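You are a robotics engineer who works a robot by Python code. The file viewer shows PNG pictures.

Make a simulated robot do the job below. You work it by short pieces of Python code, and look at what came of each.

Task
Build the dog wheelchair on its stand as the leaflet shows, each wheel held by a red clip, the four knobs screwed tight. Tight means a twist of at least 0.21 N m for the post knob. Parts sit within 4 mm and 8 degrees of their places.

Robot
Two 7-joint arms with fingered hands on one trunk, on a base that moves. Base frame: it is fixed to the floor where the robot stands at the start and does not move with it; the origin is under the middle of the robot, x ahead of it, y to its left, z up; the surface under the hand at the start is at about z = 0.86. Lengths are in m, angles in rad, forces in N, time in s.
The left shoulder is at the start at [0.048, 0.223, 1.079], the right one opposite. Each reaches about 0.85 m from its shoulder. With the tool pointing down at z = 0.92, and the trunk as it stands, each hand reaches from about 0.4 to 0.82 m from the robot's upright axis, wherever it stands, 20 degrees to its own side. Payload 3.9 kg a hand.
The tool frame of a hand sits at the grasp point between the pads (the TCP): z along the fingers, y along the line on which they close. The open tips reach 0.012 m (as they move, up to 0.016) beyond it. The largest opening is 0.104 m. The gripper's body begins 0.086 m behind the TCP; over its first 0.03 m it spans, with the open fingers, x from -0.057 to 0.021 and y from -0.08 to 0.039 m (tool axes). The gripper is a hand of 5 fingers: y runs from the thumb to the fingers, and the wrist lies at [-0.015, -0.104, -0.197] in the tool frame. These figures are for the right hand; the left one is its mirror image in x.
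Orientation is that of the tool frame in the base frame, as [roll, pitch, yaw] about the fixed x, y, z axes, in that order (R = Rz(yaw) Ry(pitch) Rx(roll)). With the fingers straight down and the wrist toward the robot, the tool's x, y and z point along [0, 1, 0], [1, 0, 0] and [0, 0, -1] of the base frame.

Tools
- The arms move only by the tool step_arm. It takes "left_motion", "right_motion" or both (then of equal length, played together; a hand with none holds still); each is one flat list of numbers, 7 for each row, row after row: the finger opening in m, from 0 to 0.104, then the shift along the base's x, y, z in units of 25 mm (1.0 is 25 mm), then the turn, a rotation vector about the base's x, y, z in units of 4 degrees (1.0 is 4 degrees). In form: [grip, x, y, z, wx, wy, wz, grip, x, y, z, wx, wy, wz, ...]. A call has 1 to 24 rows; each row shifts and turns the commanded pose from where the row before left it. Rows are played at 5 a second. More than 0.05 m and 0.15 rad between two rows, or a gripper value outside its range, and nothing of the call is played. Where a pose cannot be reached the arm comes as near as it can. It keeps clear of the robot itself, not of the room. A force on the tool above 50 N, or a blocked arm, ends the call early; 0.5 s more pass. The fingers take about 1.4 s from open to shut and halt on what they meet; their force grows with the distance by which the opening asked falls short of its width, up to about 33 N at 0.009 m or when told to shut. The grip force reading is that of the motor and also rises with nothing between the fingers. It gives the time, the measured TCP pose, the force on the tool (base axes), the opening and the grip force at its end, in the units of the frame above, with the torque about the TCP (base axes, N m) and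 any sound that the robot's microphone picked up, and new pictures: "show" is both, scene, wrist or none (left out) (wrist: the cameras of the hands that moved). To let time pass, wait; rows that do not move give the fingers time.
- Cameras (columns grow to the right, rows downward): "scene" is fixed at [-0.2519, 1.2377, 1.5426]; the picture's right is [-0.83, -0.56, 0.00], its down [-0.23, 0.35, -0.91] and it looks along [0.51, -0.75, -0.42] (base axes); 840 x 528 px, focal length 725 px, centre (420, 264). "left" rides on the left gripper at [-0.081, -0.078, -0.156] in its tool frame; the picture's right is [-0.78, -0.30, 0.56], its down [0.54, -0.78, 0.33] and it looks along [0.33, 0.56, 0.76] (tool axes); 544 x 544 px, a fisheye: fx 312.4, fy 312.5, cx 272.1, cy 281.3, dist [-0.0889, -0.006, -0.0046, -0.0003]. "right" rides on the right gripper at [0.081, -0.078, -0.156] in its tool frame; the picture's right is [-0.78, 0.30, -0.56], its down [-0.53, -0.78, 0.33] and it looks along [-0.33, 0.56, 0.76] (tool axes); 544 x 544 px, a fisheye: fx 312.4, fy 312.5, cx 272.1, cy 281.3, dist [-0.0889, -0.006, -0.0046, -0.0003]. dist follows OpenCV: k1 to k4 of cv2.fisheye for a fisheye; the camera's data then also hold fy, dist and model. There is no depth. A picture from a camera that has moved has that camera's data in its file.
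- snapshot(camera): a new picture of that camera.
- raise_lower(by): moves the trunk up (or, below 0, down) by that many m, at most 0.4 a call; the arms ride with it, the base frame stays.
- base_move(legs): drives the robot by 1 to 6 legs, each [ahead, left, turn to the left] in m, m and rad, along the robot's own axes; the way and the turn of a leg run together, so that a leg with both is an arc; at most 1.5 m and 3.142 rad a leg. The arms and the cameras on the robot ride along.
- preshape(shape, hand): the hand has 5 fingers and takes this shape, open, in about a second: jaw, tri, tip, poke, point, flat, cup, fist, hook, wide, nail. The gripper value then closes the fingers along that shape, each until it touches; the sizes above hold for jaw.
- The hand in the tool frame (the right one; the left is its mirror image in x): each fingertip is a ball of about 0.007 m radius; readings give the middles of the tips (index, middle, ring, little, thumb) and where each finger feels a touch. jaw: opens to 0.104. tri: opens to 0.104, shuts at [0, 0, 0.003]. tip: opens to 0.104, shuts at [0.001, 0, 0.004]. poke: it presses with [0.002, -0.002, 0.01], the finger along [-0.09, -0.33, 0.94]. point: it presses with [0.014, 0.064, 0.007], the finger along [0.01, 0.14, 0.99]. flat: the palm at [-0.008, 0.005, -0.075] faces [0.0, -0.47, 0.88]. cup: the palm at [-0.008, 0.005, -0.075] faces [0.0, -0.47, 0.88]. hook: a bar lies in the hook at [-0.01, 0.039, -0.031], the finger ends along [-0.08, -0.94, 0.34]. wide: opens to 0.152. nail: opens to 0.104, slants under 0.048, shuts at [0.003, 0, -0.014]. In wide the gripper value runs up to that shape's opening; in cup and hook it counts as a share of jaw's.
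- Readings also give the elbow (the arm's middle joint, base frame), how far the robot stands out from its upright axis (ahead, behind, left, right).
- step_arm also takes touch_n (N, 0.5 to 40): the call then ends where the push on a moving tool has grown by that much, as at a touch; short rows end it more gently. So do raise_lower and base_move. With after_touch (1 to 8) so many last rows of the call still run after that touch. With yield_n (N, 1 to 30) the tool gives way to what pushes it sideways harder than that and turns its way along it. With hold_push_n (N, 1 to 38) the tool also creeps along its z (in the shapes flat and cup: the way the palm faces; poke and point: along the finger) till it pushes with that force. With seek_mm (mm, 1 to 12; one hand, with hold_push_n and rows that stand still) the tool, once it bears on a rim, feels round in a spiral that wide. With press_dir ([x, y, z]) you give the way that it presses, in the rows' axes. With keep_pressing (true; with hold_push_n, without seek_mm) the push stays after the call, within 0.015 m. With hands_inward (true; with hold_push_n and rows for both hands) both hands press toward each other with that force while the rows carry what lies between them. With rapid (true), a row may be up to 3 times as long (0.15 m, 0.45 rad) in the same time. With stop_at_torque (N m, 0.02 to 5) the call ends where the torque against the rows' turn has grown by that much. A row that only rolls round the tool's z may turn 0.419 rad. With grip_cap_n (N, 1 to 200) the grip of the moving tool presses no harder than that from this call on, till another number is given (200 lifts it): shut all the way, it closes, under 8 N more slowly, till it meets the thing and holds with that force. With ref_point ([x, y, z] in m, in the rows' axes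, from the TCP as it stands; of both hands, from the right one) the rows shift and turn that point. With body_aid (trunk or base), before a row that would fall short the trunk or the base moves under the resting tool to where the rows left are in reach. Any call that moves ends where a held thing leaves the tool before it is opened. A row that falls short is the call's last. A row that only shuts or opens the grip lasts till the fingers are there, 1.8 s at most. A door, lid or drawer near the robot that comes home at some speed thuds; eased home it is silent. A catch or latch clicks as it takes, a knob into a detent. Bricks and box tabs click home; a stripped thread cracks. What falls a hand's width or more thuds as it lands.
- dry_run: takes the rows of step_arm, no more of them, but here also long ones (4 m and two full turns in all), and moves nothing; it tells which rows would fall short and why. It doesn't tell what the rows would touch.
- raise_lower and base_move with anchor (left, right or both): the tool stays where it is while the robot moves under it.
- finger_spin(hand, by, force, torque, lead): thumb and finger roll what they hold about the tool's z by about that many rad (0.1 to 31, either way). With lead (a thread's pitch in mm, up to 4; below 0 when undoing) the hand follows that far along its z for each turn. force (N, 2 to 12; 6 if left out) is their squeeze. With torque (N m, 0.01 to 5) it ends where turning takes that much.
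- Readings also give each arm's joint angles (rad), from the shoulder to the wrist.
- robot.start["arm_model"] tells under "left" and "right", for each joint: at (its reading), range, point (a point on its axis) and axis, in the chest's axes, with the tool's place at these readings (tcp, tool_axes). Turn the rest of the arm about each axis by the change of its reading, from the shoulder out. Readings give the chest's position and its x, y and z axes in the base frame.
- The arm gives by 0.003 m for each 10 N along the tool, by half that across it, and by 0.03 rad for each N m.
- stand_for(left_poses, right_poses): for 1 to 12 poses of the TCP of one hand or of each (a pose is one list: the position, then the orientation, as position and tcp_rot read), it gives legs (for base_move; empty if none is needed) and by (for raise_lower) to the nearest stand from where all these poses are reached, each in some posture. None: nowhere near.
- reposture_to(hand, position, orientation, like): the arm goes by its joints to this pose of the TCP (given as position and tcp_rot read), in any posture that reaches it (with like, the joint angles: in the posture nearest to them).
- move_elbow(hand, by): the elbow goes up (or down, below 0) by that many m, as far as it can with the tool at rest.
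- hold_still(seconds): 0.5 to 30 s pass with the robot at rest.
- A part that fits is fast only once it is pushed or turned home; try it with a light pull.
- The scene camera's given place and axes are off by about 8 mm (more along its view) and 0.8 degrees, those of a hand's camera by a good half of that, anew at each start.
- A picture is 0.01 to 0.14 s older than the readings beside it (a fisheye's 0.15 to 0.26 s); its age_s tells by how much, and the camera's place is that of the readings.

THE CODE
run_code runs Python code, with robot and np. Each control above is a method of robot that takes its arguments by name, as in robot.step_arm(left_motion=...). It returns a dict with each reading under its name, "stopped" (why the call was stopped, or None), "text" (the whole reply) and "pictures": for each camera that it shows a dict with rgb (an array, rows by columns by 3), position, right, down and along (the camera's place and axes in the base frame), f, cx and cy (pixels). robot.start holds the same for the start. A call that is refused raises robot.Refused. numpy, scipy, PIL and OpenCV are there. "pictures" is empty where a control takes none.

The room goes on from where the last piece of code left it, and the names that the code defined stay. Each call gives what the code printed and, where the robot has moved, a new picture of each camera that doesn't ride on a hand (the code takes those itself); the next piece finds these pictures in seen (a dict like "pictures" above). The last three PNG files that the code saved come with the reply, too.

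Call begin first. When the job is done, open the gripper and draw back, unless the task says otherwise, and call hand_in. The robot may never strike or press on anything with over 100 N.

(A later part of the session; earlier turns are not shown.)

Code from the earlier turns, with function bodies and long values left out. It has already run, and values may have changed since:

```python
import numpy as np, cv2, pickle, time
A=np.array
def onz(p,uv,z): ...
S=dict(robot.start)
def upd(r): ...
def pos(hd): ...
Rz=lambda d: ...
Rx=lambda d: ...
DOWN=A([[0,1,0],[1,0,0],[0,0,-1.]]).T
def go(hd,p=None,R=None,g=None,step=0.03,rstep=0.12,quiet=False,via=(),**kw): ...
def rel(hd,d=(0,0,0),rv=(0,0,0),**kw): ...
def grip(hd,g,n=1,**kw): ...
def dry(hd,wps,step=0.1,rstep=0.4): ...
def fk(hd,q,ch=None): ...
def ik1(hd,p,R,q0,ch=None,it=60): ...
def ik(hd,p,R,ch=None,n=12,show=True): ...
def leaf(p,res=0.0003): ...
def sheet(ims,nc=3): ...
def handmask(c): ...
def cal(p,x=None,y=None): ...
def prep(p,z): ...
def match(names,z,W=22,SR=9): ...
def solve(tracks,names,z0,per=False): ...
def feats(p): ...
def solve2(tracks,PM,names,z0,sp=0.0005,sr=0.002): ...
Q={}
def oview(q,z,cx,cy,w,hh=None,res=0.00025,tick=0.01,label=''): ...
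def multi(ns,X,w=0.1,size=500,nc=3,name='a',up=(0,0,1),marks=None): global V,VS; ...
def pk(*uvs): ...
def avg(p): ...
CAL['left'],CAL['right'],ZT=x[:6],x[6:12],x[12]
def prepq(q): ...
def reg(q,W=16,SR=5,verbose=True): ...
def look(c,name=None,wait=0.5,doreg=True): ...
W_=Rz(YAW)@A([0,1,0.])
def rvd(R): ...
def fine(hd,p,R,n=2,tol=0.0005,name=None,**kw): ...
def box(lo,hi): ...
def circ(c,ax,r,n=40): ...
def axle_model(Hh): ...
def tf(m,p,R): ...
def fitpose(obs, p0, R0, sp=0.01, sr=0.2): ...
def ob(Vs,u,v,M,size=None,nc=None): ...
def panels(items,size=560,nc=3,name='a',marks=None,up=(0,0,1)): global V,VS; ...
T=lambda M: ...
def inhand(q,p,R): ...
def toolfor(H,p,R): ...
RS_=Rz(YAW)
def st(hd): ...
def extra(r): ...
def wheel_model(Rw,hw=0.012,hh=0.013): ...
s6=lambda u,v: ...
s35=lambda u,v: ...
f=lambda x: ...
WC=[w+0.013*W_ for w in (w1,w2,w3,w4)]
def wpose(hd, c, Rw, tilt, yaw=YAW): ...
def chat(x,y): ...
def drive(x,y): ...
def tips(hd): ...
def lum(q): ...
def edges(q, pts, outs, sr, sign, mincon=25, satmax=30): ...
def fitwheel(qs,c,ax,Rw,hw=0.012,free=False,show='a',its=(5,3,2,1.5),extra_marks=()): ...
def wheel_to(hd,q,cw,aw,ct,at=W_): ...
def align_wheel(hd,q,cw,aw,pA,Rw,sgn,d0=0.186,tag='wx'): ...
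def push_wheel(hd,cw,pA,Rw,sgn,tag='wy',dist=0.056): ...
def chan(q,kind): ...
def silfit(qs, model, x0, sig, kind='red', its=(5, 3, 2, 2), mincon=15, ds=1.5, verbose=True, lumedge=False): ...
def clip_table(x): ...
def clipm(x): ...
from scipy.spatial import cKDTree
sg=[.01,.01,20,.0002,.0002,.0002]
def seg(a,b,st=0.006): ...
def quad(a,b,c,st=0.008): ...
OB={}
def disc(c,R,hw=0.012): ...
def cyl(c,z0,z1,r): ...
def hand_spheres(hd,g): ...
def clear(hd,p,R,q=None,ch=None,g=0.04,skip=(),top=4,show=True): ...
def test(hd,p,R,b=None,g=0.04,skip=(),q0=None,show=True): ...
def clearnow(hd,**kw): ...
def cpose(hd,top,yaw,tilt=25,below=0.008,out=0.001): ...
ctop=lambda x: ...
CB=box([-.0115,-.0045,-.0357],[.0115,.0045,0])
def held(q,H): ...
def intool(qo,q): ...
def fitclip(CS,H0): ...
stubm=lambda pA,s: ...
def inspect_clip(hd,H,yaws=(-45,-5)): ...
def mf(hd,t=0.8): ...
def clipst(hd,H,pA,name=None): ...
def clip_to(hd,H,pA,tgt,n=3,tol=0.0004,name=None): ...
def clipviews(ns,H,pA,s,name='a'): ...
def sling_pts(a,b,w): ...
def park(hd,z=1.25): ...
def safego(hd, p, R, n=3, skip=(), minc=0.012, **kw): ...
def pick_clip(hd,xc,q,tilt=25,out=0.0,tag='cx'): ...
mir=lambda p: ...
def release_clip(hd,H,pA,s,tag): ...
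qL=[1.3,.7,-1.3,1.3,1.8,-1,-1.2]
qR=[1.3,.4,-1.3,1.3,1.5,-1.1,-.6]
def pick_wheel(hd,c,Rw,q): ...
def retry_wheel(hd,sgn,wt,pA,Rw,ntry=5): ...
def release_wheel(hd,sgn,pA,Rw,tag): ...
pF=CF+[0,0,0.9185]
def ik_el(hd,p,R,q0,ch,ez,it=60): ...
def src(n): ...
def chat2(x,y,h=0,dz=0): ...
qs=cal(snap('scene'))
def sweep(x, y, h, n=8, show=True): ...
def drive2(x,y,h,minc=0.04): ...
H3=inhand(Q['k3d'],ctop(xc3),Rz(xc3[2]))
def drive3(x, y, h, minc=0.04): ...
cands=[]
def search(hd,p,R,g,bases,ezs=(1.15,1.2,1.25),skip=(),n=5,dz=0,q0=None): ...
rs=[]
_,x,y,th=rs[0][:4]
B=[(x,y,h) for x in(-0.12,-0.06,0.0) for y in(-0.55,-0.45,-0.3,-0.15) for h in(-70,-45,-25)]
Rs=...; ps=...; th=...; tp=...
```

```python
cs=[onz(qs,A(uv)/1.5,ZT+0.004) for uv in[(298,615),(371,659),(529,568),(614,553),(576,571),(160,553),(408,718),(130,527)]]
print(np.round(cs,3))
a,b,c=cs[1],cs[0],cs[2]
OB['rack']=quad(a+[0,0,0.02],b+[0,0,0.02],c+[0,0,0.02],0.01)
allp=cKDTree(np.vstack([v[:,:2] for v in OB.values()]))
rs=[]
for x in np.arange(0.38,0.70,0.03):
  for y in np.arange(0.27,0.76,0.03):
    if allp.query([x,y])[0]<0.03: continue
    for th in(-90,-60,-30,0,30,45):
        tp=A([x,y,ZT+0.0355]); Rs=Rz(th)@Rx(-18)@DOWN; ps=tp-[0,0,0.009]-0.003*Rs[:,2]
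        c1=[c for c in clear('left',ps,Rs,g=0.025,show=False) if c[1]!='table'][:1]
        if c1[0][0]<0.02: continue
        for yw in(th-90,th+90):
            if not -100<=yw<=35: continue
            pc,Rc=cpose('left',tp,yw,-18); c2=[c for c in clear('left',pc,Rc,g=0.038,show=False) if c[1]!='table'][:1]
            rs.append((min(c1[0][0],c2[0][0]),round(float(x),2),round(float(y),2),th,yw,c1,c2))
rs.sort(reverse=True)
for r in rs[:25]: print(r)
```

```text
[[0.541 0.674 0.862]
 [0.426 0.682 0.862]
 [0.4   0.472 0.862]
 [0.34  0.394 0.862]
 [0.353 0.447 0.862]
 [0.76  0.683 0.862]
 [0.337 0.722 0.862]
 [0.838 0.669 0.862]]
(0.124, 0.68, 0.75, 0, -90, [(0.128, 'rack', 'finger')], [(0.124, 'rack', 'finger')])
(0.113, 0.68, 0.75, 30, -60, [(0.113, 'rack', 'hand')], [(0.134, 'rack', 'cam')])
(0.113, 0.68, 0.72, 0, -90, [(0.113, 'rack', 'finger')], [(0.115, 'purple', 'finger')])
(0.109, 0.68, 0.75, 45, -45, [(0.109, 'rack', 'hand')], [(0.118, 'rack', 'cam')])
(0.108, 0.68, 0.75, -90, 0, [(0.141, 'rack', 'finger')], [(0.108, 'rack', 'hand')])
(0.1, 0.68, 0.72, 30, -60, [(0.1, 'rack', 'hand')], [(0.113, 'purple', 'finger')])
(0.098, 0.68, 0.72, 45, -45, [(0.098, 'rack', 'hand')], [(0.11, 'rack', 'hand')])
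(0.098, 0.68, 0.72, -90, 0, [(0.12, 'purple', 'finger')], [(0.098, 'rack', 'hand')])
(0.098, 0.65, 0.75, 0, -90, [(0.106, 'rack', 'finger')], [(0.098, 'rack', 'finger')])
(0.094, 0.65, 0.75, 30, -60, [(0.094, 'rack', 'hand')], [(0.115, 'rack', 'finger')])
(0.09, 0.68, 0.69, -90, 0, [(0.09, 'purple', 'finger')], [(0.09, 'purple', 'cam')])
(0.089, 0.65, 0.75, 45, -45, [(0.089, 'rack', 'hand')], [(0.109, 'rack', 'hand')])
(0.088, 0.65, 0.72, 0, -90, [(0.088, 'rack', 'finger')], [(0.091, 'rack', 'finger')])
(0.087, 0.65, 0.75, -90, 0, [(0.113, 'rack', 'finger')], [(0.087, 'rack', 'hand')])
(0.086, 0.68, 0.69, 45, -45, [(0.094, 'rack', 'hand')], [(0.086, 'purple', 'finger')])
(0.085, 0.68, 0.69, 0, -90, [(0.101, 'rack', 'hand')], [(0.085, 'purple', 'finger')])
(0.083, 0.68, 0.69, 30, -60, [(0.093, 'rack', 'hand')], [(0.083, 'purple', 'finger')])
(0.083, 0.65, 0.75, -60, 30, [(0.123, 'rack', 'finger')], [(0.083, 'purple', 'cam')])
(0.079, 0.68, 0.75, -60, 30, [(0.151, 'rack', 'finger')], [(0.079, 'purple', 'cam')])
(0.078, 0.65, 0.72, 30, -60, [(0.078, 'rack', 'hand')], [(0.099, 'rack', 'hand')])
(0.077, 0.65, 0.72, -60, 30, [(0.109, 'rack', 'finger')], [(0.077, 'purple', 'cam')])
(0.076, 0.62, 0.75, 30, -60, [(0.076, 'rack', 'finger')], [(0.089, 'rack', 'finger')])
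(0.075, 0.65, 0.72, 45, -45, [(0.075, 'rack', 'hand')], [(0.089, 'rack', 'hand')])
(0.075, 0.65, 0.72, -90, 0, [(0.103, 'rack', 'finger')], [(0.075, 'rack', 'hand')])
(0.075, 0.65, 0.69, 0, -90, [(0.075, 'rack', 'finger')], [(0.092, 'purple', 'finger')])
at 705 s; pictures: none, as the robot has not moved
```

```python
for r in [r for r in rs if r[2]<0.64][:12]: print(r)
B=[(x,y,h) for x in(-0.05,0.0) for y in(0.3,0.4,0.5) for h in(0,)]
tp=A([0.62,0.63,ZT+0.0355]); 
for th,yw in((30,-60),(45,-45),(-90,0)):
    Rs=Rz(th)@Rx(-18)@DOWN; ps=tp-[0,0,0.009]-0.003*Rs[:,2]
    search('left',ps,Rs,0.025,B,ezs=(1.15,1.2),n=2);
    pc,Rc=cpose('left',tp,yw,-18); search('left',pc,Rc,0.038,B,ezs=(1.15,1.2),n=2);
```

```text
(0.048, 0.62, 0.63, 0, -90, [(0.048, 'rack', 'finger')], [(0.05, 'purple', 'finger')])
(0.046, 0.62, 0.63, 30, -60, [(0.051, 'rack', 'finger')], [(0.046, 'purple', 'finger')])
(0.045, 0.62, 0.63, -60, 30, [(0.045, 'purple', 'finger')], [(0.052, 'rack', 'finger')])
(0.041, 0.65, 0.63, 0, -90, [(0.071, 'purple', 'finger')], [(0.041, 'purple', 'finger')])
(0.039, 0.62, 0.63, 45, -45, [(0.046, 'rack', 'finger')], [(0.039, 'purple', 'finger')])
(0.038, 0.65, 0.63, -60, 30, [(0.038, 'purple', 'finger')], [(0.044, 'purple', 'hand')])
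(0.038, 0.62, 0.63, -90, 0, [(0.038, 'purple', 'finger')], [(0.045, 'rack', 'finger')])
(0.032, 0.62, 0.6, 30, -60, [(0.054, 'rack', 'finger')], [(0.032, 'purple', 'finger')])
(0.031, 0.68, 0.63, -90, 0, [(0.031, 'purple', 'finger')], [(0.047, 'purple', 'finger')])
(0.031, 0.65, 0.63, -90, 0, [(0.031, 'purple', 'finger')], [(0.044, 'purple', 'finger')])
(0.031, 0.59, 0.57, 30, -60, [(0.031, 'rack', 'finger')], [(0.032, 'rack', 'finger')])
(0.03, 0.62, 0.6, 0, -90, [(0.045, 'purple', 'finger')], [(0.03, 'purple', 'finger')])
hand [(0.016, 'table', 'finger'), (0.051, 'rack', 'finger'), (0.087, 'purple', 'finger'), (0.124, 'w4', 'cam')]
   (0.2, 0.9, -0.05, 0.3, 0, [0.21, 0.7, 1.15], [1.1, 0.65, -1.31, 0.94, 0.87, -0.7, 1.14], [])
   (0.2, 0.72, -0.05, 0.3, 0, [0.22, 0.7, 1.2], [1.33, 0.65, -1.84, 0.94, 1.1, -0.53, 1.33], [])
hand [(0.017, 'table', 'finger'), (0.046, 'purple', 'finger'), (0.051, 'rack', 'finger'), (0.124, 'w4', 'cam')]
   (0.2, 0.7, -0.05, 0.4, 0, [0.24, 0.75, 1.15], [1.14, 0.46, -1.26, 0.73, 1.63, -0.74, -1.11], [])
   (0.2, 0.72, -0.05, 0.5, 0, [0.25, 0.81, 1.15], [1.17, 0.32, -1.35, 0.78, 1.46, -0.68, -0.83], [])
hand [(0.016, 'table', 'finger'), (0.046, 'rack', 'finger'), (0.084, 'purple', 'finger'), (0.101, 'w4', 'wrist')]
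   (0.2, 0.94, -0.05, 0.3, 0, [0.21, 0.7, 1.15], [1.11, 0.61, -1.35, 0.98, 0.66, -0.87, 1.55], [])
   (0.2, 0.72, -0.05, 0.3, 0, [0.23, 0.69, 1.2], [1.34, 0.61, -1.84, 0.98, 0.88, -0.73, 1.75], [])
hand [(0.017, 'table', 'finger'), (0.039, 'purple', 'finger'), (0.047, 'rack', 'finger'), (0.087, 'w4', 'cam')]
   (0.2, 0.85, -0.05, 0.4, 0, [0.23, 0.76, 1.15], [1.14, 0.5, -1.32, 0.89, 1.28, -0.65, -0.53], [])
   (0.2, 0.73, -0.05, 0.4, 0, [0.25, 0.76, 1.2], [1.35, 0.49, -1.84, 0.89, 1.65, -0.45, -0.49], [])
hand [(0.016, 'table', 'finger'), (0.038, 'purple', 'finger'), (0.073, 'rack', 'finger'), (0.143, 'w4', 'finger')]
hand [(0.017, 'table', 'finger'), (0.045, 'rack', 'finger'), (0.046, 'purple', 'finger'), (0.05, 'w4', 'cam')]
   (0.2, 0.82, -0.05, 0.3, 0, [0.23, 0.66, 1.15], [1.14, 0.5, -1.31, 0.86, 0.66, -0.89, 0.5], [])
   (0.2, 0.72, -0.05, 0.3, 0, [0.25, 0.66, 1.2], [1.35, 0.5, -1.84, 0.86, 0.96, -0.74, 0.7], [])
at 705 s; pictures: none, as the robot has not moved
```

```python
drive2(-0.04,0.40,0); tips('left')
xs3=A([0.62,0.625,125,0.0229,0.0089,0.0355])
Rs=Rz(35)@Rx(-18)@DOWN; ps=ctop(xs3)-[0,0,0.009]-0.003*Rs[:,2]
print(S['left_joint angles'],pos('left'))
dry('left',[(ps+[0,0,0.25],Rs),(ps,Rs)])
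safego('left',ps+[-0.03,0,0.25],Rs,n=2,minc=0.03)
safego('left',ps+[0,0,0.03],Rs,n=2,minc=0.03,step=0.02)
q=look('left','k3g'); tips('left')
multi([q],held(q,H3)[0]-[0,0,.01],w=0.08,size=500,nc=1,marks=tf(CB,*held(q,H3)))
```

```text
{'left': ((0.162, 'postnr', 'finger'), [-0.06, -0.3, -25.27]), 'right': ((0.208, 'postnl', 'finger'), [-0.04, 0.4, 0.0])}
base [-0.0517, 0.4161, 0.015] None
   tips [[-0.0008, 0.0095, 0.0026], [0.0067, -0.0019, -0.0588], [0.0003, -0.0107, 0.0029]] touch [[-0.0013, 0.0047, 0.0035], [-0.0001, -0.0054, 0.0026]]
[1.216, 1.857, -0.745, 1.792, 2.19, -1.424, -0.072] [0.2388 0.8712 1.261 ]
8 rows: every row is in reach
left fingertips at the last pose, as now bent (base frame): [[0.628, 0.63, 0.884], [0.603, 0.646, 0.941], [0.591, 0.66, 0.942], [0.582, 0.67, 0.944], [0.611, 0.619, 0.885]]
left p [0.5921 0.6222 1.1381] rv [-17.7  -5.4  34.7] F [0.0, 0.3, 0.5] T [0.01, -0.01, 0.02] gap 0.0082 gf 9.9 stop None
   elbow [0.2403, 0.7994, 1.2112] [ 1.34  0.56 -1.    1.42  0.72 -1.51  1.35] [(0.229, 'purple', 'finger'), (0.23, 'w4', 'finger'), (0.25, 'rack', 'finger'), (0.254, 'tube0', 'finger')]
left p [0.6224 0.6268 0.9179] rv [-17.3  -5.8  35. ] F [0.0, 0.4, -0.1] T [0.03, 0.0, -0.01] gap 0.0082 gf 10.2 stop None
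   elbow [0.2224, 0.7686, 1.1249] [ 1.04  0.46 -1.11  1.11  0.5  -1.04  1.43] [(0.047, 'table', 'finger'), (0.074, 'rack', 'finger'), (0.077, 'purple', 'finger'), (0.128, 'w4', 'hand')]
  reg 99 [-1.2  1.1  1.6  0.1 -0.3 -0. ] res 0.10
   tips [[-0.0008, 0.0095, 0.0026], [0.0067, -0.0019, -0.0588], [-0.0001, -0.011, 0.002]] touch [[-0.0002, 0.0043, 0.0035], [-0.0003, -0.0048, 0.0013]]
at 721 s; pictures: scene, a.png
```

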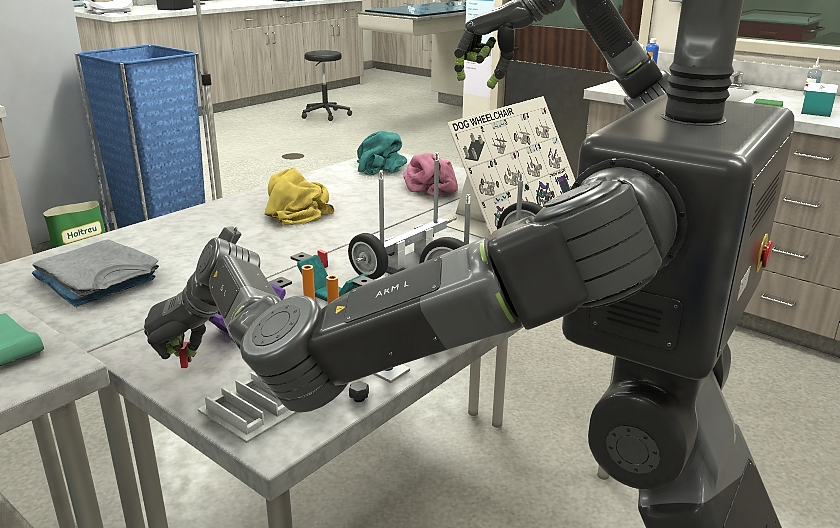

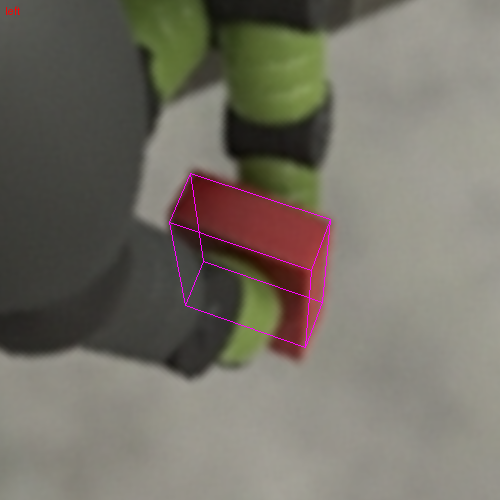

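```python
qsc=look('scene',wait=0)
cs_=[intool(q,q)]
H3b=fitclip(cs_,H3); H3b=fitclip(cs_,H3b); p_,R_=held(q,H3b); print(p_,R_[:,2],rvd(H3[1].T@H3b[1]))
multi([q,qsc],p_-[0,0,.015],w=0.08,size=600,nc=2,marks=tf(CB,p_,R_))
```

```text
silfit [ 0.0001  0.0004 -0.0002  0.0919 -0.0158  0.0157] n [63] med 0.11
silfit [ 0.      0.      0.      0.0009 -0.      0.0012] n [63] med 0.11
[0.621  0.6268 0.9259] [0.0139 0.0293 0.9995] [ 4.758   1.0129 -2.5243]
at 721 s; pictures: a.png
```

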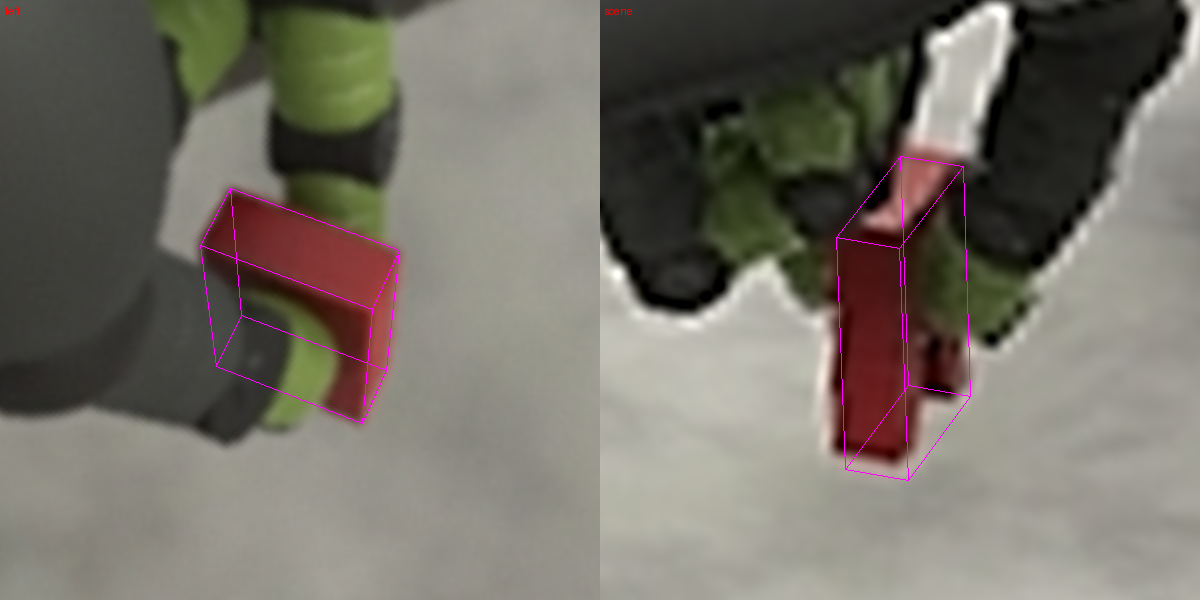

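```python
rel('left',[0,0,-0.025],step=0.005,touch_n=2,quiet=True)
r=rel('left',[0,0,-0.012],step=0.001,touch_n=1.5); print(r['stopped'])
q=look('left','k3h'); print(held(q,H3b)[0],ZT+0.0357,S['left_mean force'])
assert r['stopped']
rel('left',[0,0,0.0005],quiet=True)
grip('left',0.012,quiet=True); grip('left',0.026,quiet=True)
r=rel('left',[0,0,0.04],step=0.008,touch_n=3)
q=look('left','k3i')
p_=held(Q['k3h'],H3b)[0]; xs3[:2]=p_[:2]
x=silfit([q],clip_table,xs3,sg); multi([q,look('scene',wait=0)],ctop(x)-[0,0,.015],w=0.08,size=600,nc=2,marks=clipm(x)); xc3=x
```

```text
> stopped in row 11 (left hand): the force on the tool changed by as much as was asked; the commanded pose now lies on the row's line, as far along as the tool got
left p [0.6182 0.626  0.8856] rv [-17.3  -5.9  35.2] F [0.3, 0.1, 1.0] T [-0.04, -0.02, -0.04] gap 0.0083 gf 10.5 stop stopped in row 11 (left hand): the force on the tool changed by as much as was asked; the commanded pose now lies on the row's line, as far along as the tool got
stopped in row 11 (left hand): the force on the tool changed by as much as was asked; the commanded pose now lies on the row's line, as far along as the tool got
  reg 78 [-0.5  1.   0.6 -0.5 -0.2 -0.5] res 0.10
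[0.6188 0.6265 0.8929] 0.8941162039502762 [0.08, -0.02, 0.65]
left p [0.6179 0.6278 0.926 ] rv [-17.3  -5.9  35.2] F [0.7, 0.7, 0.2] T [0.0, 0.03, 0.0] gap 0.0278 gf 0.2 stop None
  reg 106 [ 0.2  0.6  0.6 -0.2 -0.4 -1. ] res 0.10
silfit [  0.6171   0.6265 122.8394   0.0231   0.0091   0.0356] n [50] med 0.09
at 731 s; pictures: scene, a.png
```

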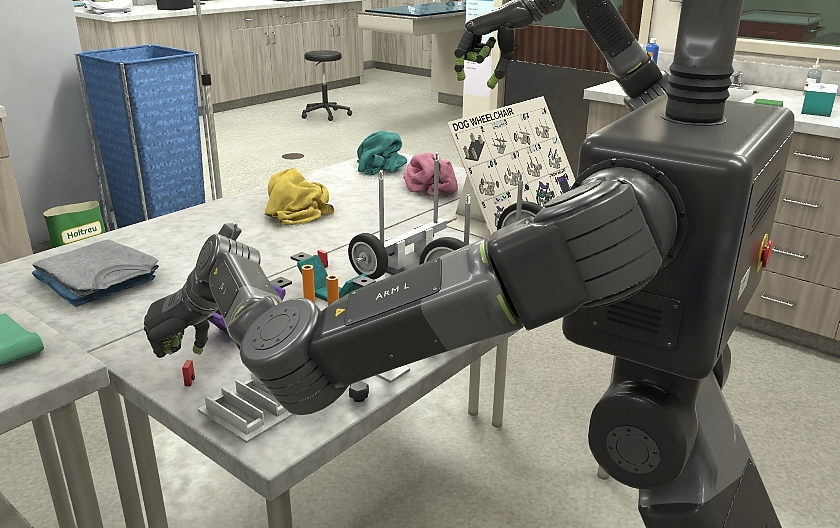

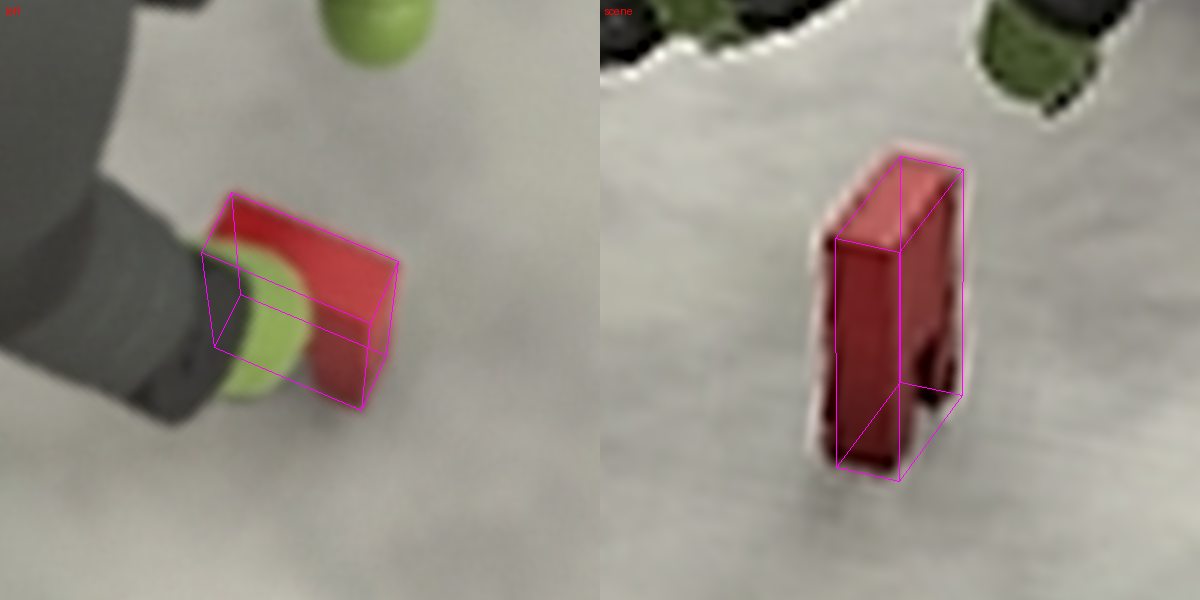

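```python
xc3[2]-=180; OB['clip3']=cyl(xc3,ZT,ZT+0.036,0.012)
rel('left',[0,0,0.1],quiet=True); park('left',1.28)
drive2(-0.05,0.5,0)
upd(robot.preshape(shape='tri',hand='right')); grip('right',0.045,quiet=True)
p1,R1=wpose('right',WC[3],0.05,0)
test('right',p1,R1,None,0.045,skip=('w4','wfr'))
safego('right',p1+[0,0,0.28],R1,n=2,minc=0.03,skip=('w4','wfr'))
safego('right',p1+[0,0,0.06],R1,n=3,minc=0.02,skip=('w4','wfr'),step=0.02)
q=look('right','w4a')
cw,aw=fitwheel([q,look('scene',wait=0)],WC[3],W_,0.05); print(cw,aw,WC[3])
```

```text
left parked [0.3638 0.6981 1.28  ] elbow [0.0801, 0.9401, 1.2586] None
{'left': ((0.327, 'table', 'upper'), [-0.05, 0.42, 0.0]), 'right': ((0.207, 'postnl', 'finger'), [-0.05, 0.42, 0.37])}
base [-0.0486, 0.4995, 0.001] None
right [0.4655 0.4844 0.9553] None q [ 1.07  0.34 -1.1   1.27  1.46 -1.19 -0.75] err 0.000 margin 0.74 elbow [0.24 0.18 1.13]
   clear [(0.029, 'tube1', 'hand'), (0.029, 'tube2', 'finger'), (0.06, 'rack', 'finger'), (0.07, 'postnl', 'fore')]
right p [0.4655 0.4803 1.2334] rv [ 0.1  0.2 84. ] F [-0.8, 0.8, 0.7] T [0.03, -0.03, 0.04] gap 0.0458 gf 0.0 stop None
   elbow [0.2824, 0.2075, 1.2614] [ 1.5   0.25 -0.84  1.22  1.57 -1.66 -0.52] [(0.134, 'postnl', 'upper'), (0.188, 'wnl', 'upper'), (0.235, 'postnr', 'upper'), (0.237, 'cn', 'upper')]
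right p [0.4634 0.4864 1.0162] rv [-0.   0.1 84.5] F [0.1, 0.5, 0.1] T [-0.01, -0.05, -0.02] gap 0.0458 gf 0.2 stop None
   elbow [0.2488, 0.184, 1.1371] [ 1.09  0.32 -0.94  1.34  1.4  -1.36 -0.68] [(0.049, 'tube1', 'finger'), (0.056, 'tube2', 'finger'), (0.071, 'postnl', 'upper'), (0.09, 'wnl', 'upper')]
  reg 84 [-0.4  0.5 -0.9  0.  -0.6  0.1] res 0.13
wheel [0.4649 0.4839 0.9124] axis tilt (toward U, Z) deg [0.11 0.29] rr 0.0357 n [116, 0] med px 0.11
[0.4649 0.4839 0.9124] [0.1009 0.9949 0.0051] [0.4655 0.4844 0.9138]
at 750 s; pictures: scene, a.png
```

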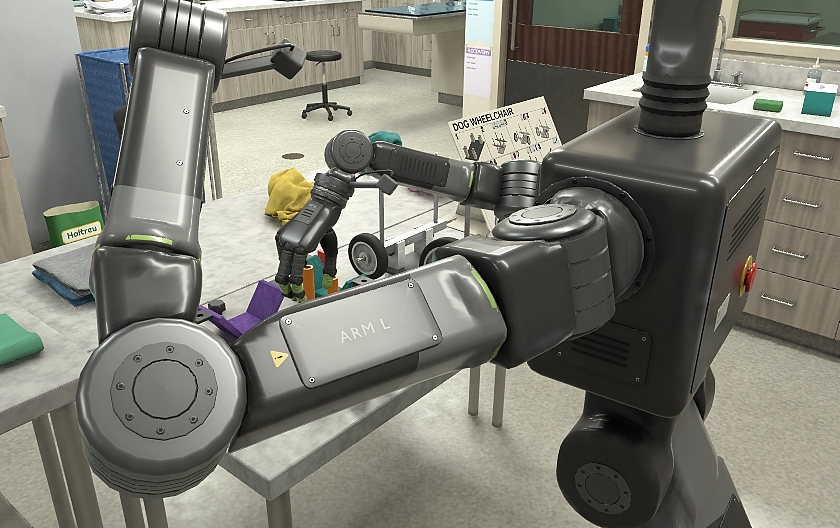

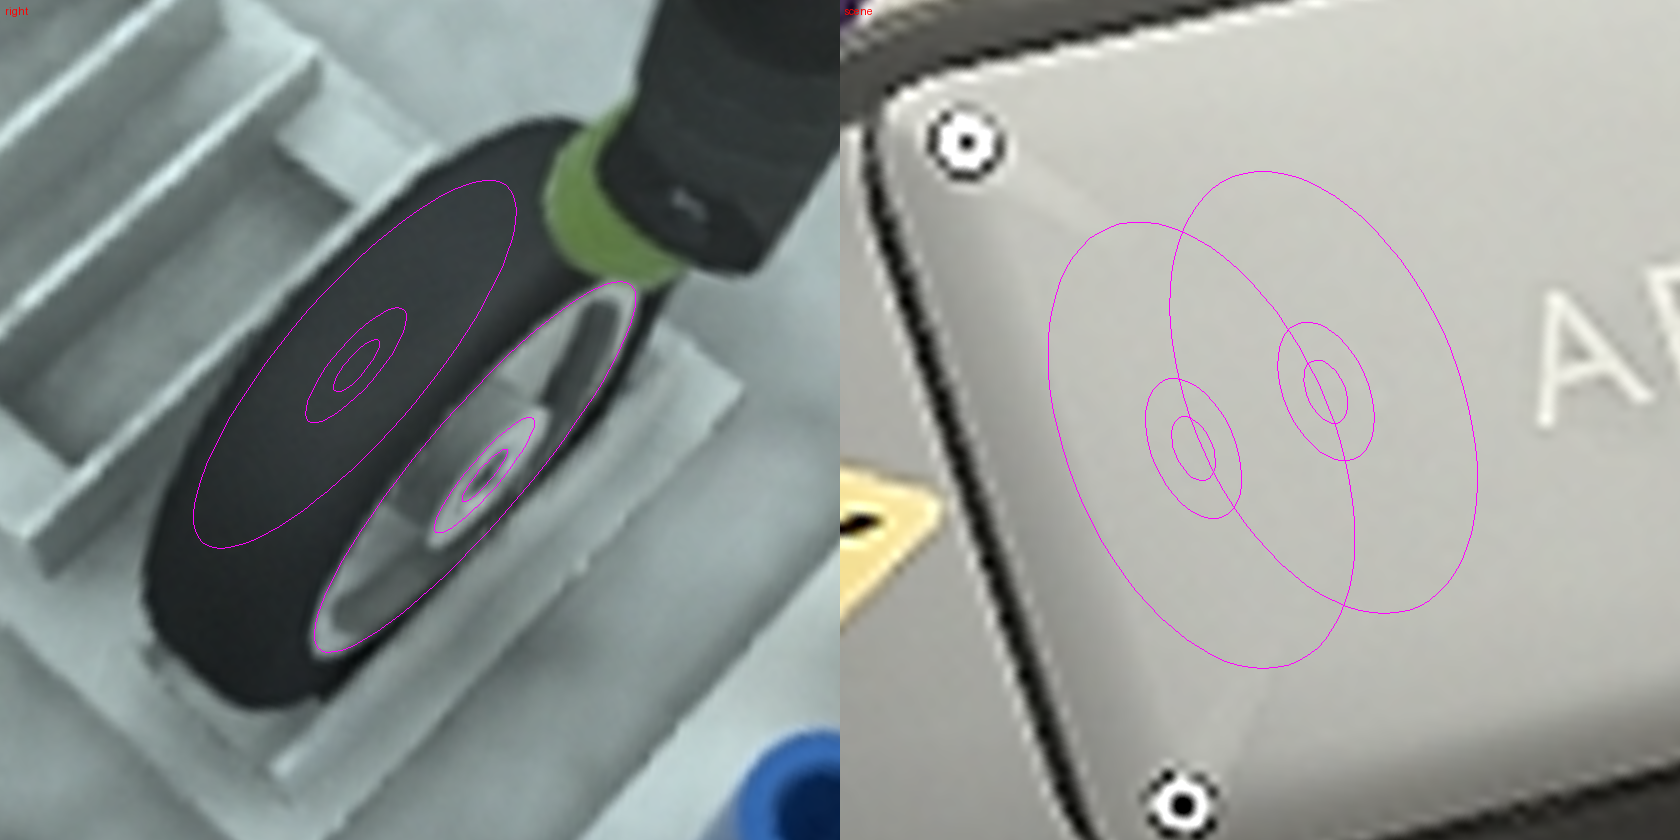

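```python
c4=(cw+WC[3])/2; OB.pop('w4')
p1,R1=wpose('right',c4,0.05,0)
r=rel('right',p1+[0,0,0.02]-q['TP'],rvd(R1@q['TR'].T),step=0.008,touch_n=3,quiet=True); assert not r['stopped']
q=look('right','w4b'); clearnow('right',skip=('wfr',))
pick_wheel('right',c4,0.05,q)
q=look('right','w4c'); 
cw,aw=fitwheel([q],c4+q['TP']-p1,W_,0.05); HW=(q['TR'].T@(cw-q['TP']),q['TR'].T@aw); print(HW)
```

```text
reg 65 [-0.3  0.2 -1.2 -0.3 -0.8  0.2] res 0.14
   clear [(0.032, 'tube2', 'finger'), (0.037, 'tube1', 'finger'), (0.074, 'postnl', 'fore'), (0.078, 'tube3', 'finger')]
right p [0.4675 0.4834 0.9536] rv [ 0.4  0.1 84. ] F [-0.3, 0.4, -0.1] T [0.0, -0.01, -0.02] gap 0.0458 gf 0.1 stop None
right p [0.4664 0.4844 0.9526] rv [ 0.4  0.1 84. ] F [-0.1, 0.5, -0.1] T [0.04, 0.05, -0.01] gap 0.019 gf 14.1 stop None
   tips [[0.0081, 0.0154, 0.0041], [-0.0076, 0.0147, 0.0029], [0.0009, -0.0191, 0.0024]] touch [[0.0079, 0.0098, 0.0041], [-0.0077, 0.0098, 0.003], [0.0005, -0.0137, 0.0035]]
right p [0.4679 0.485  1.0471] rv [ 0.4  0.1 84. ] F [0.5, 1.0, -1.1] T [-0.01, 0.03, -0.01] gap 0.0182 gf 13.9 stop None
   tips [[0.0081, 0.0154, 0.0041], [-0.0089, 0.0151, 0.0045], [0.0009, -0.0191, 0.0024]] touch [[0.008, 0.0104, 0.0039], [-0.0086, 0.0099, 0.005], [-0.0002, -0.014, 0.0023]]
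  reg 84 [-0.8 -0.6 -1.3 -0.5  0.4 -0.3] res 0.11
wheel [0.4664 0.4826 1.0086] axis tilt (toward U, Z) deg [-0.52 -0.29] rr 0.0357 n [94] med px 0.10
(array([ 0.0001, -0.0026,  0.0377]), array([0.0147, 0.9999, 0.0087]))
at 760 s; pictures: scene, a.png
```

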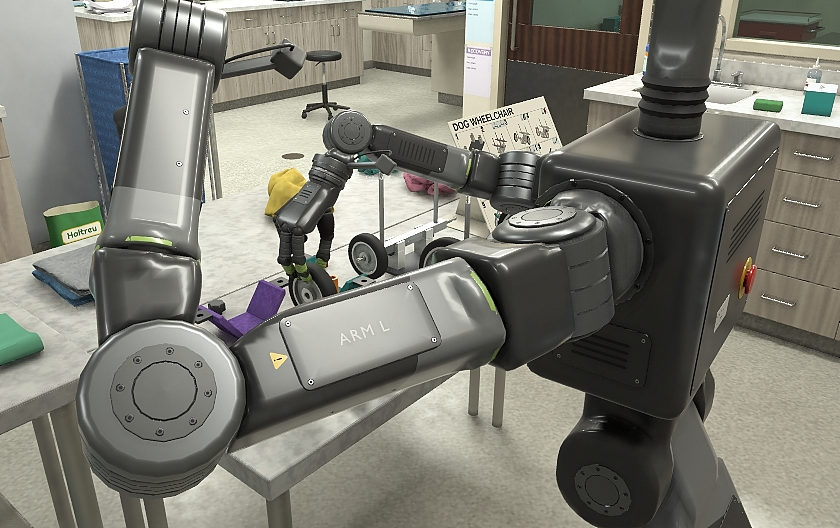

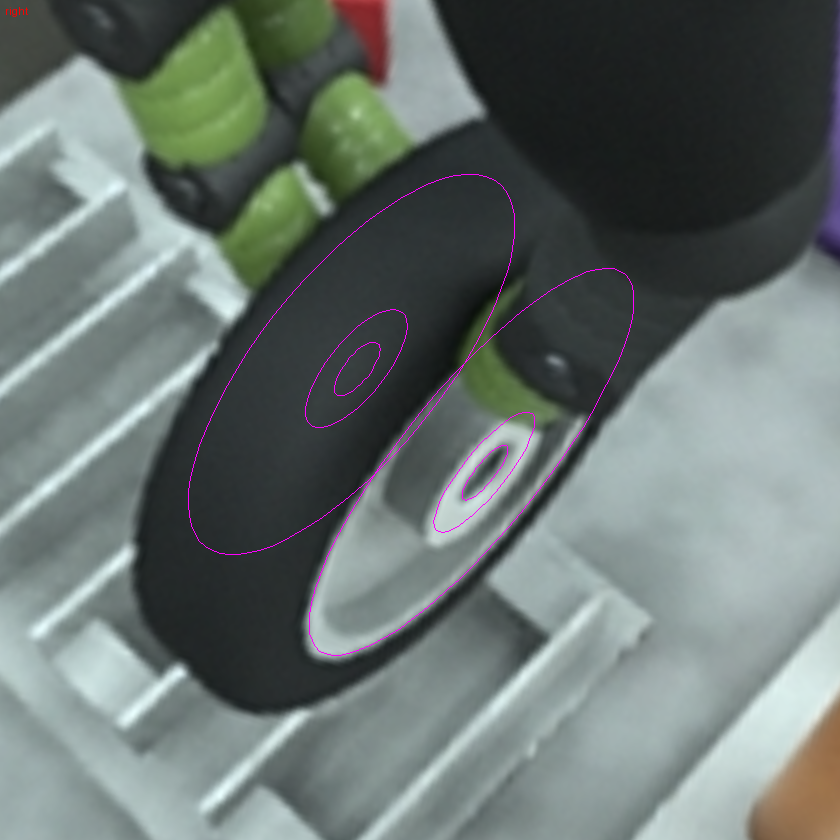

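```python
safego('right',A([0.44,0.40,1.28]),Rz(60)@DOWN,n=2,minc=0.03,skip=('wfr',),step=0.025)
go('right',[0.40,0.25,1.30],Rz(50)@DOWN,quiet=True); tips('right')
drive2(-0.03,0.0,0); tips('right')
for tl in(-30,-38,-45,-52):
    for d in(0.184,0.133):
        p1,R1=wpose('right',pF-d*W_,0.05,tl)
        print(tl,d); test('right',p1,R1,None,0.02,skip=('wfr','axles'),q0=qR)
```

```text
right p [0.4414 0.3991 1.2773] rv [ 0.1 -0.  59.6] F [0.0, -0.7, -1.9] T [0.02, -0.02, -0.01] gap 0.0178 gf 14.2 stop None
   elbow [0.2578, 0.1289, 1.2695] [ 1.51  0.49 -0.77  1.53  1.5  -1.69 -0.06] [(0.142, 'postnl', 'upper'), (0.192, 'postnr', 'upper'), (0.205, 'wnl', 'upper'), (0.259, 'cn', 'upper')]
   tips [[0.0086, 0.0141, 0.0045], [-0.0089, 0.0151, 0.0045], [0.0002, -0.0194, 0.0025]] touch [[0.0091, 0.0086, 0.0041], [-0.01, 0.0101, 0.0039], [-0.0001, -0.0137, 0.003]]
{'left': ((0.218, 'postnl', 'finger'), [-0.03, 0.0, 0.0]), 'right': ((0.176, 'postnr', 'upper'), [-0.05, 0.43, 0.0])}
base [-0.035, 0.0118, -0.023] None
   tips [[0.0082, 0.014, 0.0041], [-0.0085, 0.0143, 0.0034], [0.0002, -0.0194, 0.0025]] touch [[0.0075, 0.0092, 0.0041], [-0.0092, 0.0092, 0.0041], [0.0002, -0.0155, 0.0024]]
-30 0.184
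right [ 0.5558 -0.1519  0.9544] None q [ 1.06  0.68 -1.18  1.38  1.46 -0.78 -1.17] err 0.000 margin 1.08 elbow [ 0.2  -0.4   1.15]
   clear [(0.011, 'leaflet', 'finger'), (0.053, 'postfr', 'finger'), (0.083, 'table', 'finger'), (0.084, 'wnr', 'hand')]
-30 0.133
right [ 0.5609 -0.1012  0.9544] None q [ 1.09  0.57 -1.22  1.36  1.36 -0.76 -1.04] err 0.000 margin 0.97 elbow [ 0.22 -0.38  1.15]
   clear [(0.002, 'postfr', 'finger'), (0.054, 'leaflet', 'hand'), (0.059, 'wnr', 'cam'), (0.083, 'cn', 'cam')]
-38 0.184
right [ 0.5511 -0.1515  0.9512] None q [ 1.03  0.74 -1.25  1.5   1.32 -0.61 -1.09] err 0.000 margin 1.02 elbow [ 0.19 -0.42  1.15]
   clear [(0.013, 'leaflet', 'finger'), (0.055, 'postfr', 'finger'), (0.066, 'wnr', 'hand'), (0.08, 'table', 'finger')]
-38 0.133
right [ 0.5561 -0.1007  0.9512] None q [ 1.06  0.63 -1.28  1.48  1.18 -0.62 -0.93] err 0.000 margin 1.03 elbow [ 0.21 -0.39  1.14]
   clear [(0.01, 'postfr', 'finger'), (0.048, 'wnr', 'cam'), (0.057, 'cn', 'cam'), (0.058, 'leaflet', 'finger')]
-45 0.184
right [ 0.5473 -0.1511  0.9478] None q [ 1.    0.78 -1.29  1.57  1.13 -0.47 -0.98] err 0.000 margin 0.94 elbow [ 0.18 -0.43  1.14]
   clear [(0.014, 'leaflet', 'finger'), (0.05, 'wnr', 'hand'), (0.059, 'postfr', 'finger'), (0.077, 'table', 'finger')]
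-45 0.133
right [ 0.5523 -0.1003  0.9478] None q [ 1.01  0.66 -1.3   1.56  0.95 -0.52 -0.8 ] err 0.000 margin 0.96 elbow [ 0.2  -0.4   1.13]
   clear [(0.02, 'postfr', 'finger'), (0.039, 'cn', 'cam'), (0.044, 'wnr', 'hand'), (0.059, 'leaflet', 'finger')]
-52 0.184
right [ 0.5439 -0.1508  0.944 ] None q [ 0.94  0.8  -1.3   1.62  0.85 -0.36 -0.81] err 0.000 margin 0.89 elbow [ 0.16 -0.44  1.14]
   clear [(0.014, 'leaflet', 'finger'), (0.036, 'wnr', 'hand'), (0.065, 'postfr', 'finger'), (0.072, 'knob0', 'cam')]
-52 0.133
right [ 0.549 -0.1    0.944] None q [ 0.95  0.68 -1.3   1.61  0.67 -0.44 -0.65] err 0.000 margin 0.91 elbow [ 0.19 -0.41  1.12]
   clear [(0.026, 'postfr', 'finger'), (0.026, 'wnr', 'hand'), (0.028, 'cn', 'cam'), (0.06, 'leaflet', 'finger')]
at 768 s; pictures: scene
```

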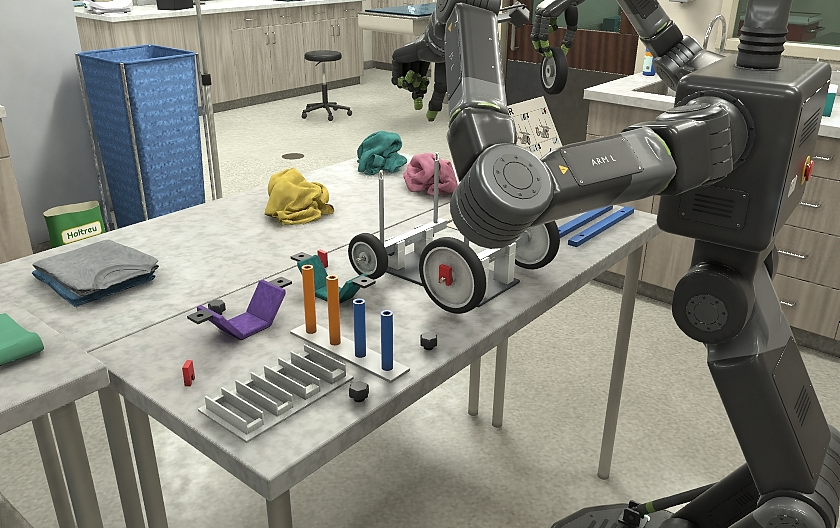

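```python
ct=pF-0.184*W_
p1,R1=wpose('right',ct,0.05,-45); p1=ct-R1@HW[0]
sk=('wfr','axles')
safego('right',p1+[-0.03,0,0.28],R1,n=3,minc=0.03,skip=sk)
safego('right',p1+[-0.005,0,0.11],R1,n=3,minc=0.02,skip=sk,step=0.02)
q=look('right','w4d')
pl,Rl=A([0.505,0.085,1.06]),Rz(-41)@DOWN
test('left',pl,Rl,None,0.02)
grip('left',0.02,quiet=True)
safego('left',pl+[0,0,0.17],Rl,n=2,minc=0.03); safego('left',pl,Rl,n=2,minc=0.025)
qo=look('left','w4do')
cw,aw=fitwheel([q,qo],q['TP']+q['TR']@HW[0],W_,0.05,extra_marks=tf(axle_model(.148),pF,RS_)); print(RS_.T@(cw-ct))
```

```text
right p [ 0.5206 -0.1488  1.2259] rv [-36.2 -33.2  79.4] F [-0.3, -0.8, -1.5] T [0.02, 0.01, -0.02] gap 0.0176 gf 14.2 stop None
   elbow [0.2098, -0.4202, 1.2032] [ 1.24  0.72 -0.76  1.8   1.26 -1.23 -0.87] [(0.155, 'postfr', 'finger'), (0.165, 'leaflet', 'finger'), (0.203, 'postnr', 'finger'), (0.243, 'wnr', 'finger')]
right p [ 0.5431 -0.1472  1.0575] rv [-36.3 -32.9  79.9] F [0.3, -0.5, -0.7] T [-0.03, 0.04, 0.0] gap 0.0173 gf 14.0 stop None
   elbow [0.1762, -0.4195, 1.1303] [ 0.91  0.72 -0.84  1.73  1.1  -0.9  -1.02] [(0.063, 'leaflet', 'finger'), (0.066, 'postfr', 'finger'), (0.121, 'postnr', 'hand'), (0.121, 'wnr', 'finger')]
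  reg 86 [-0.9  0.8 -0.7  0.7  0.   1.4] res 0.14
left [0.505 0.085 1.06 ] None q [ 1.24  0.59 -1.15  1.63  1.14 -1.19  0.27] err 0.000 margin 0.82 elbow [0.25 0.4  1.19]
   clear [(0.038, 'postfl', 'finger'), (0.074, 'postnl', 'hand'), (0.097, 'wnl', 'finger'), (0.119, 'postfr', 'finger')]
left p [0.5046 0.0841 1.2312] rv [ -0.    0.1 -41. ] F [-0.1, 0.3, -0.2] T [0.02, -0.01, 0.01] gap 0.017 gf 0.0 stop None
   elbow [0.2812, 0.369, 1.2643] [ 1.49  0.48 -0.94  1.52  1.28 -1.54  0.24] [(0.154, 'postfl', 'finger'), (0.169, 'postnl', 'finger'), (0.19, 'postfr', 'finger'), (0.218, 'postnr', 'finger')]
left p [0.5059 0.0824 1.057 ] rv [ -0.    0.1 -41. ] F [0.4, 0.2, 0.1] T [0.01, 0.0, 0.02] gap 0.017 gf 0.0 stop None
   elbow [0.2517, 0.3911, 1.1703] [ 1.18  0.56 -1.06  1.64  1.09 -1.25  0.25] [(0.038, 'postfl', 'finger'), (0.074, 'postnl', 'hand'), (0.097, 'wnl', 'finger'), (0.119, 'postfr', 'finger')]
  reg 118 [-0.3  0.4  1.  -0.2 -0.3  0.3] res 0.15
wheel [ 0.5684 -0.151   1.0266] axis tilt (toward U, Z) deg [-1.86 -0.26] rr 0.0353 n [89, 124] med px 0.11
[-0.0083  0.0022  0.1081]
at 784 s; pictures: scene, a.png
```

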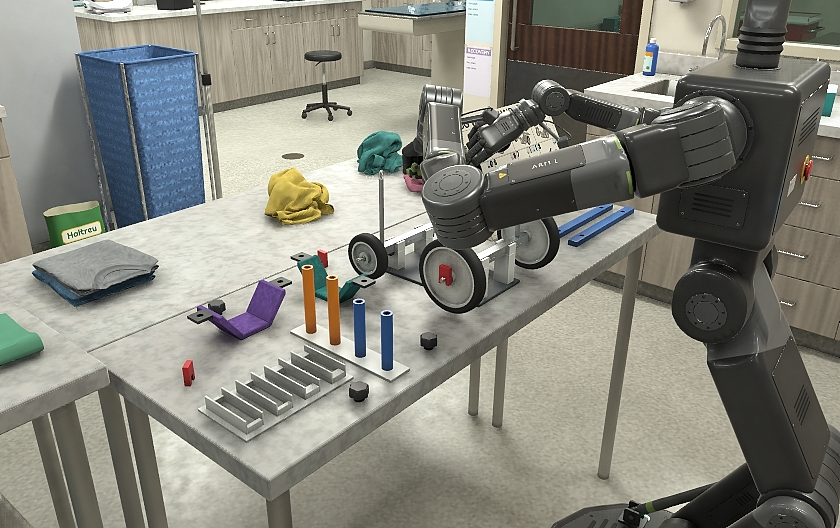

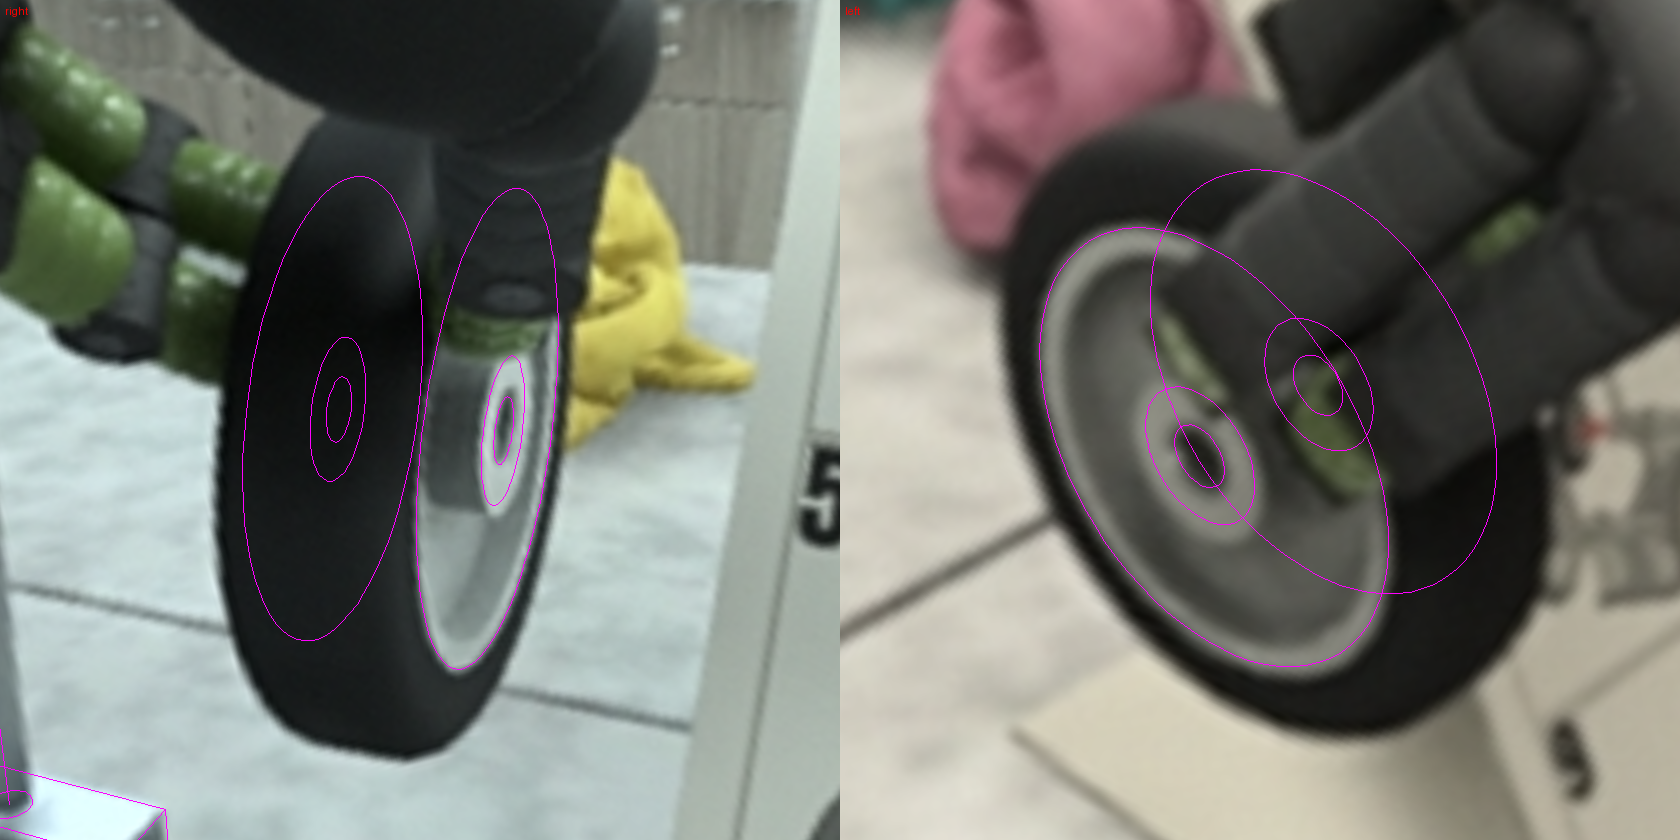

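```python
pt,Rt=wheel_to('right',q,cw,aw,ct+[0,0,0.065]); r=rel('right',pt-q['TP'],rvd(Rt@q['TR'].T),step=0.01,touch_n=3,quiet=True); assert not r['stopped']
q=look('right','w4e'); qo=look('left','w4eo')
cw,aw=fitwheel([q,qo],ct+[0,0,0.065],W_,0.05); print(RS_.T@(cw-ct))
multi([q,qo],pF-0.15*W_,w=0.07,size=600,nc=2,marks=stubm(pF,-1),name='b')
```

```text
reg 66 [-0.8  0.5 -0.  -0.2 -0.4 -0. ] res 0.17
  reg 108 [-0.2  0.5  1.2 -0.2 -0.1  0.3] res 0.15
wheel [ 0.5764 -0.1526  0.983 ] axis tilt (toward U, Z) deg [ 0.85 -0.31] rr 0.0358 n [88, 120] med px 0.10
[-0.0002  0.0014  0.0645]
at 788 s; pictures: scene, a.png, b.png
```

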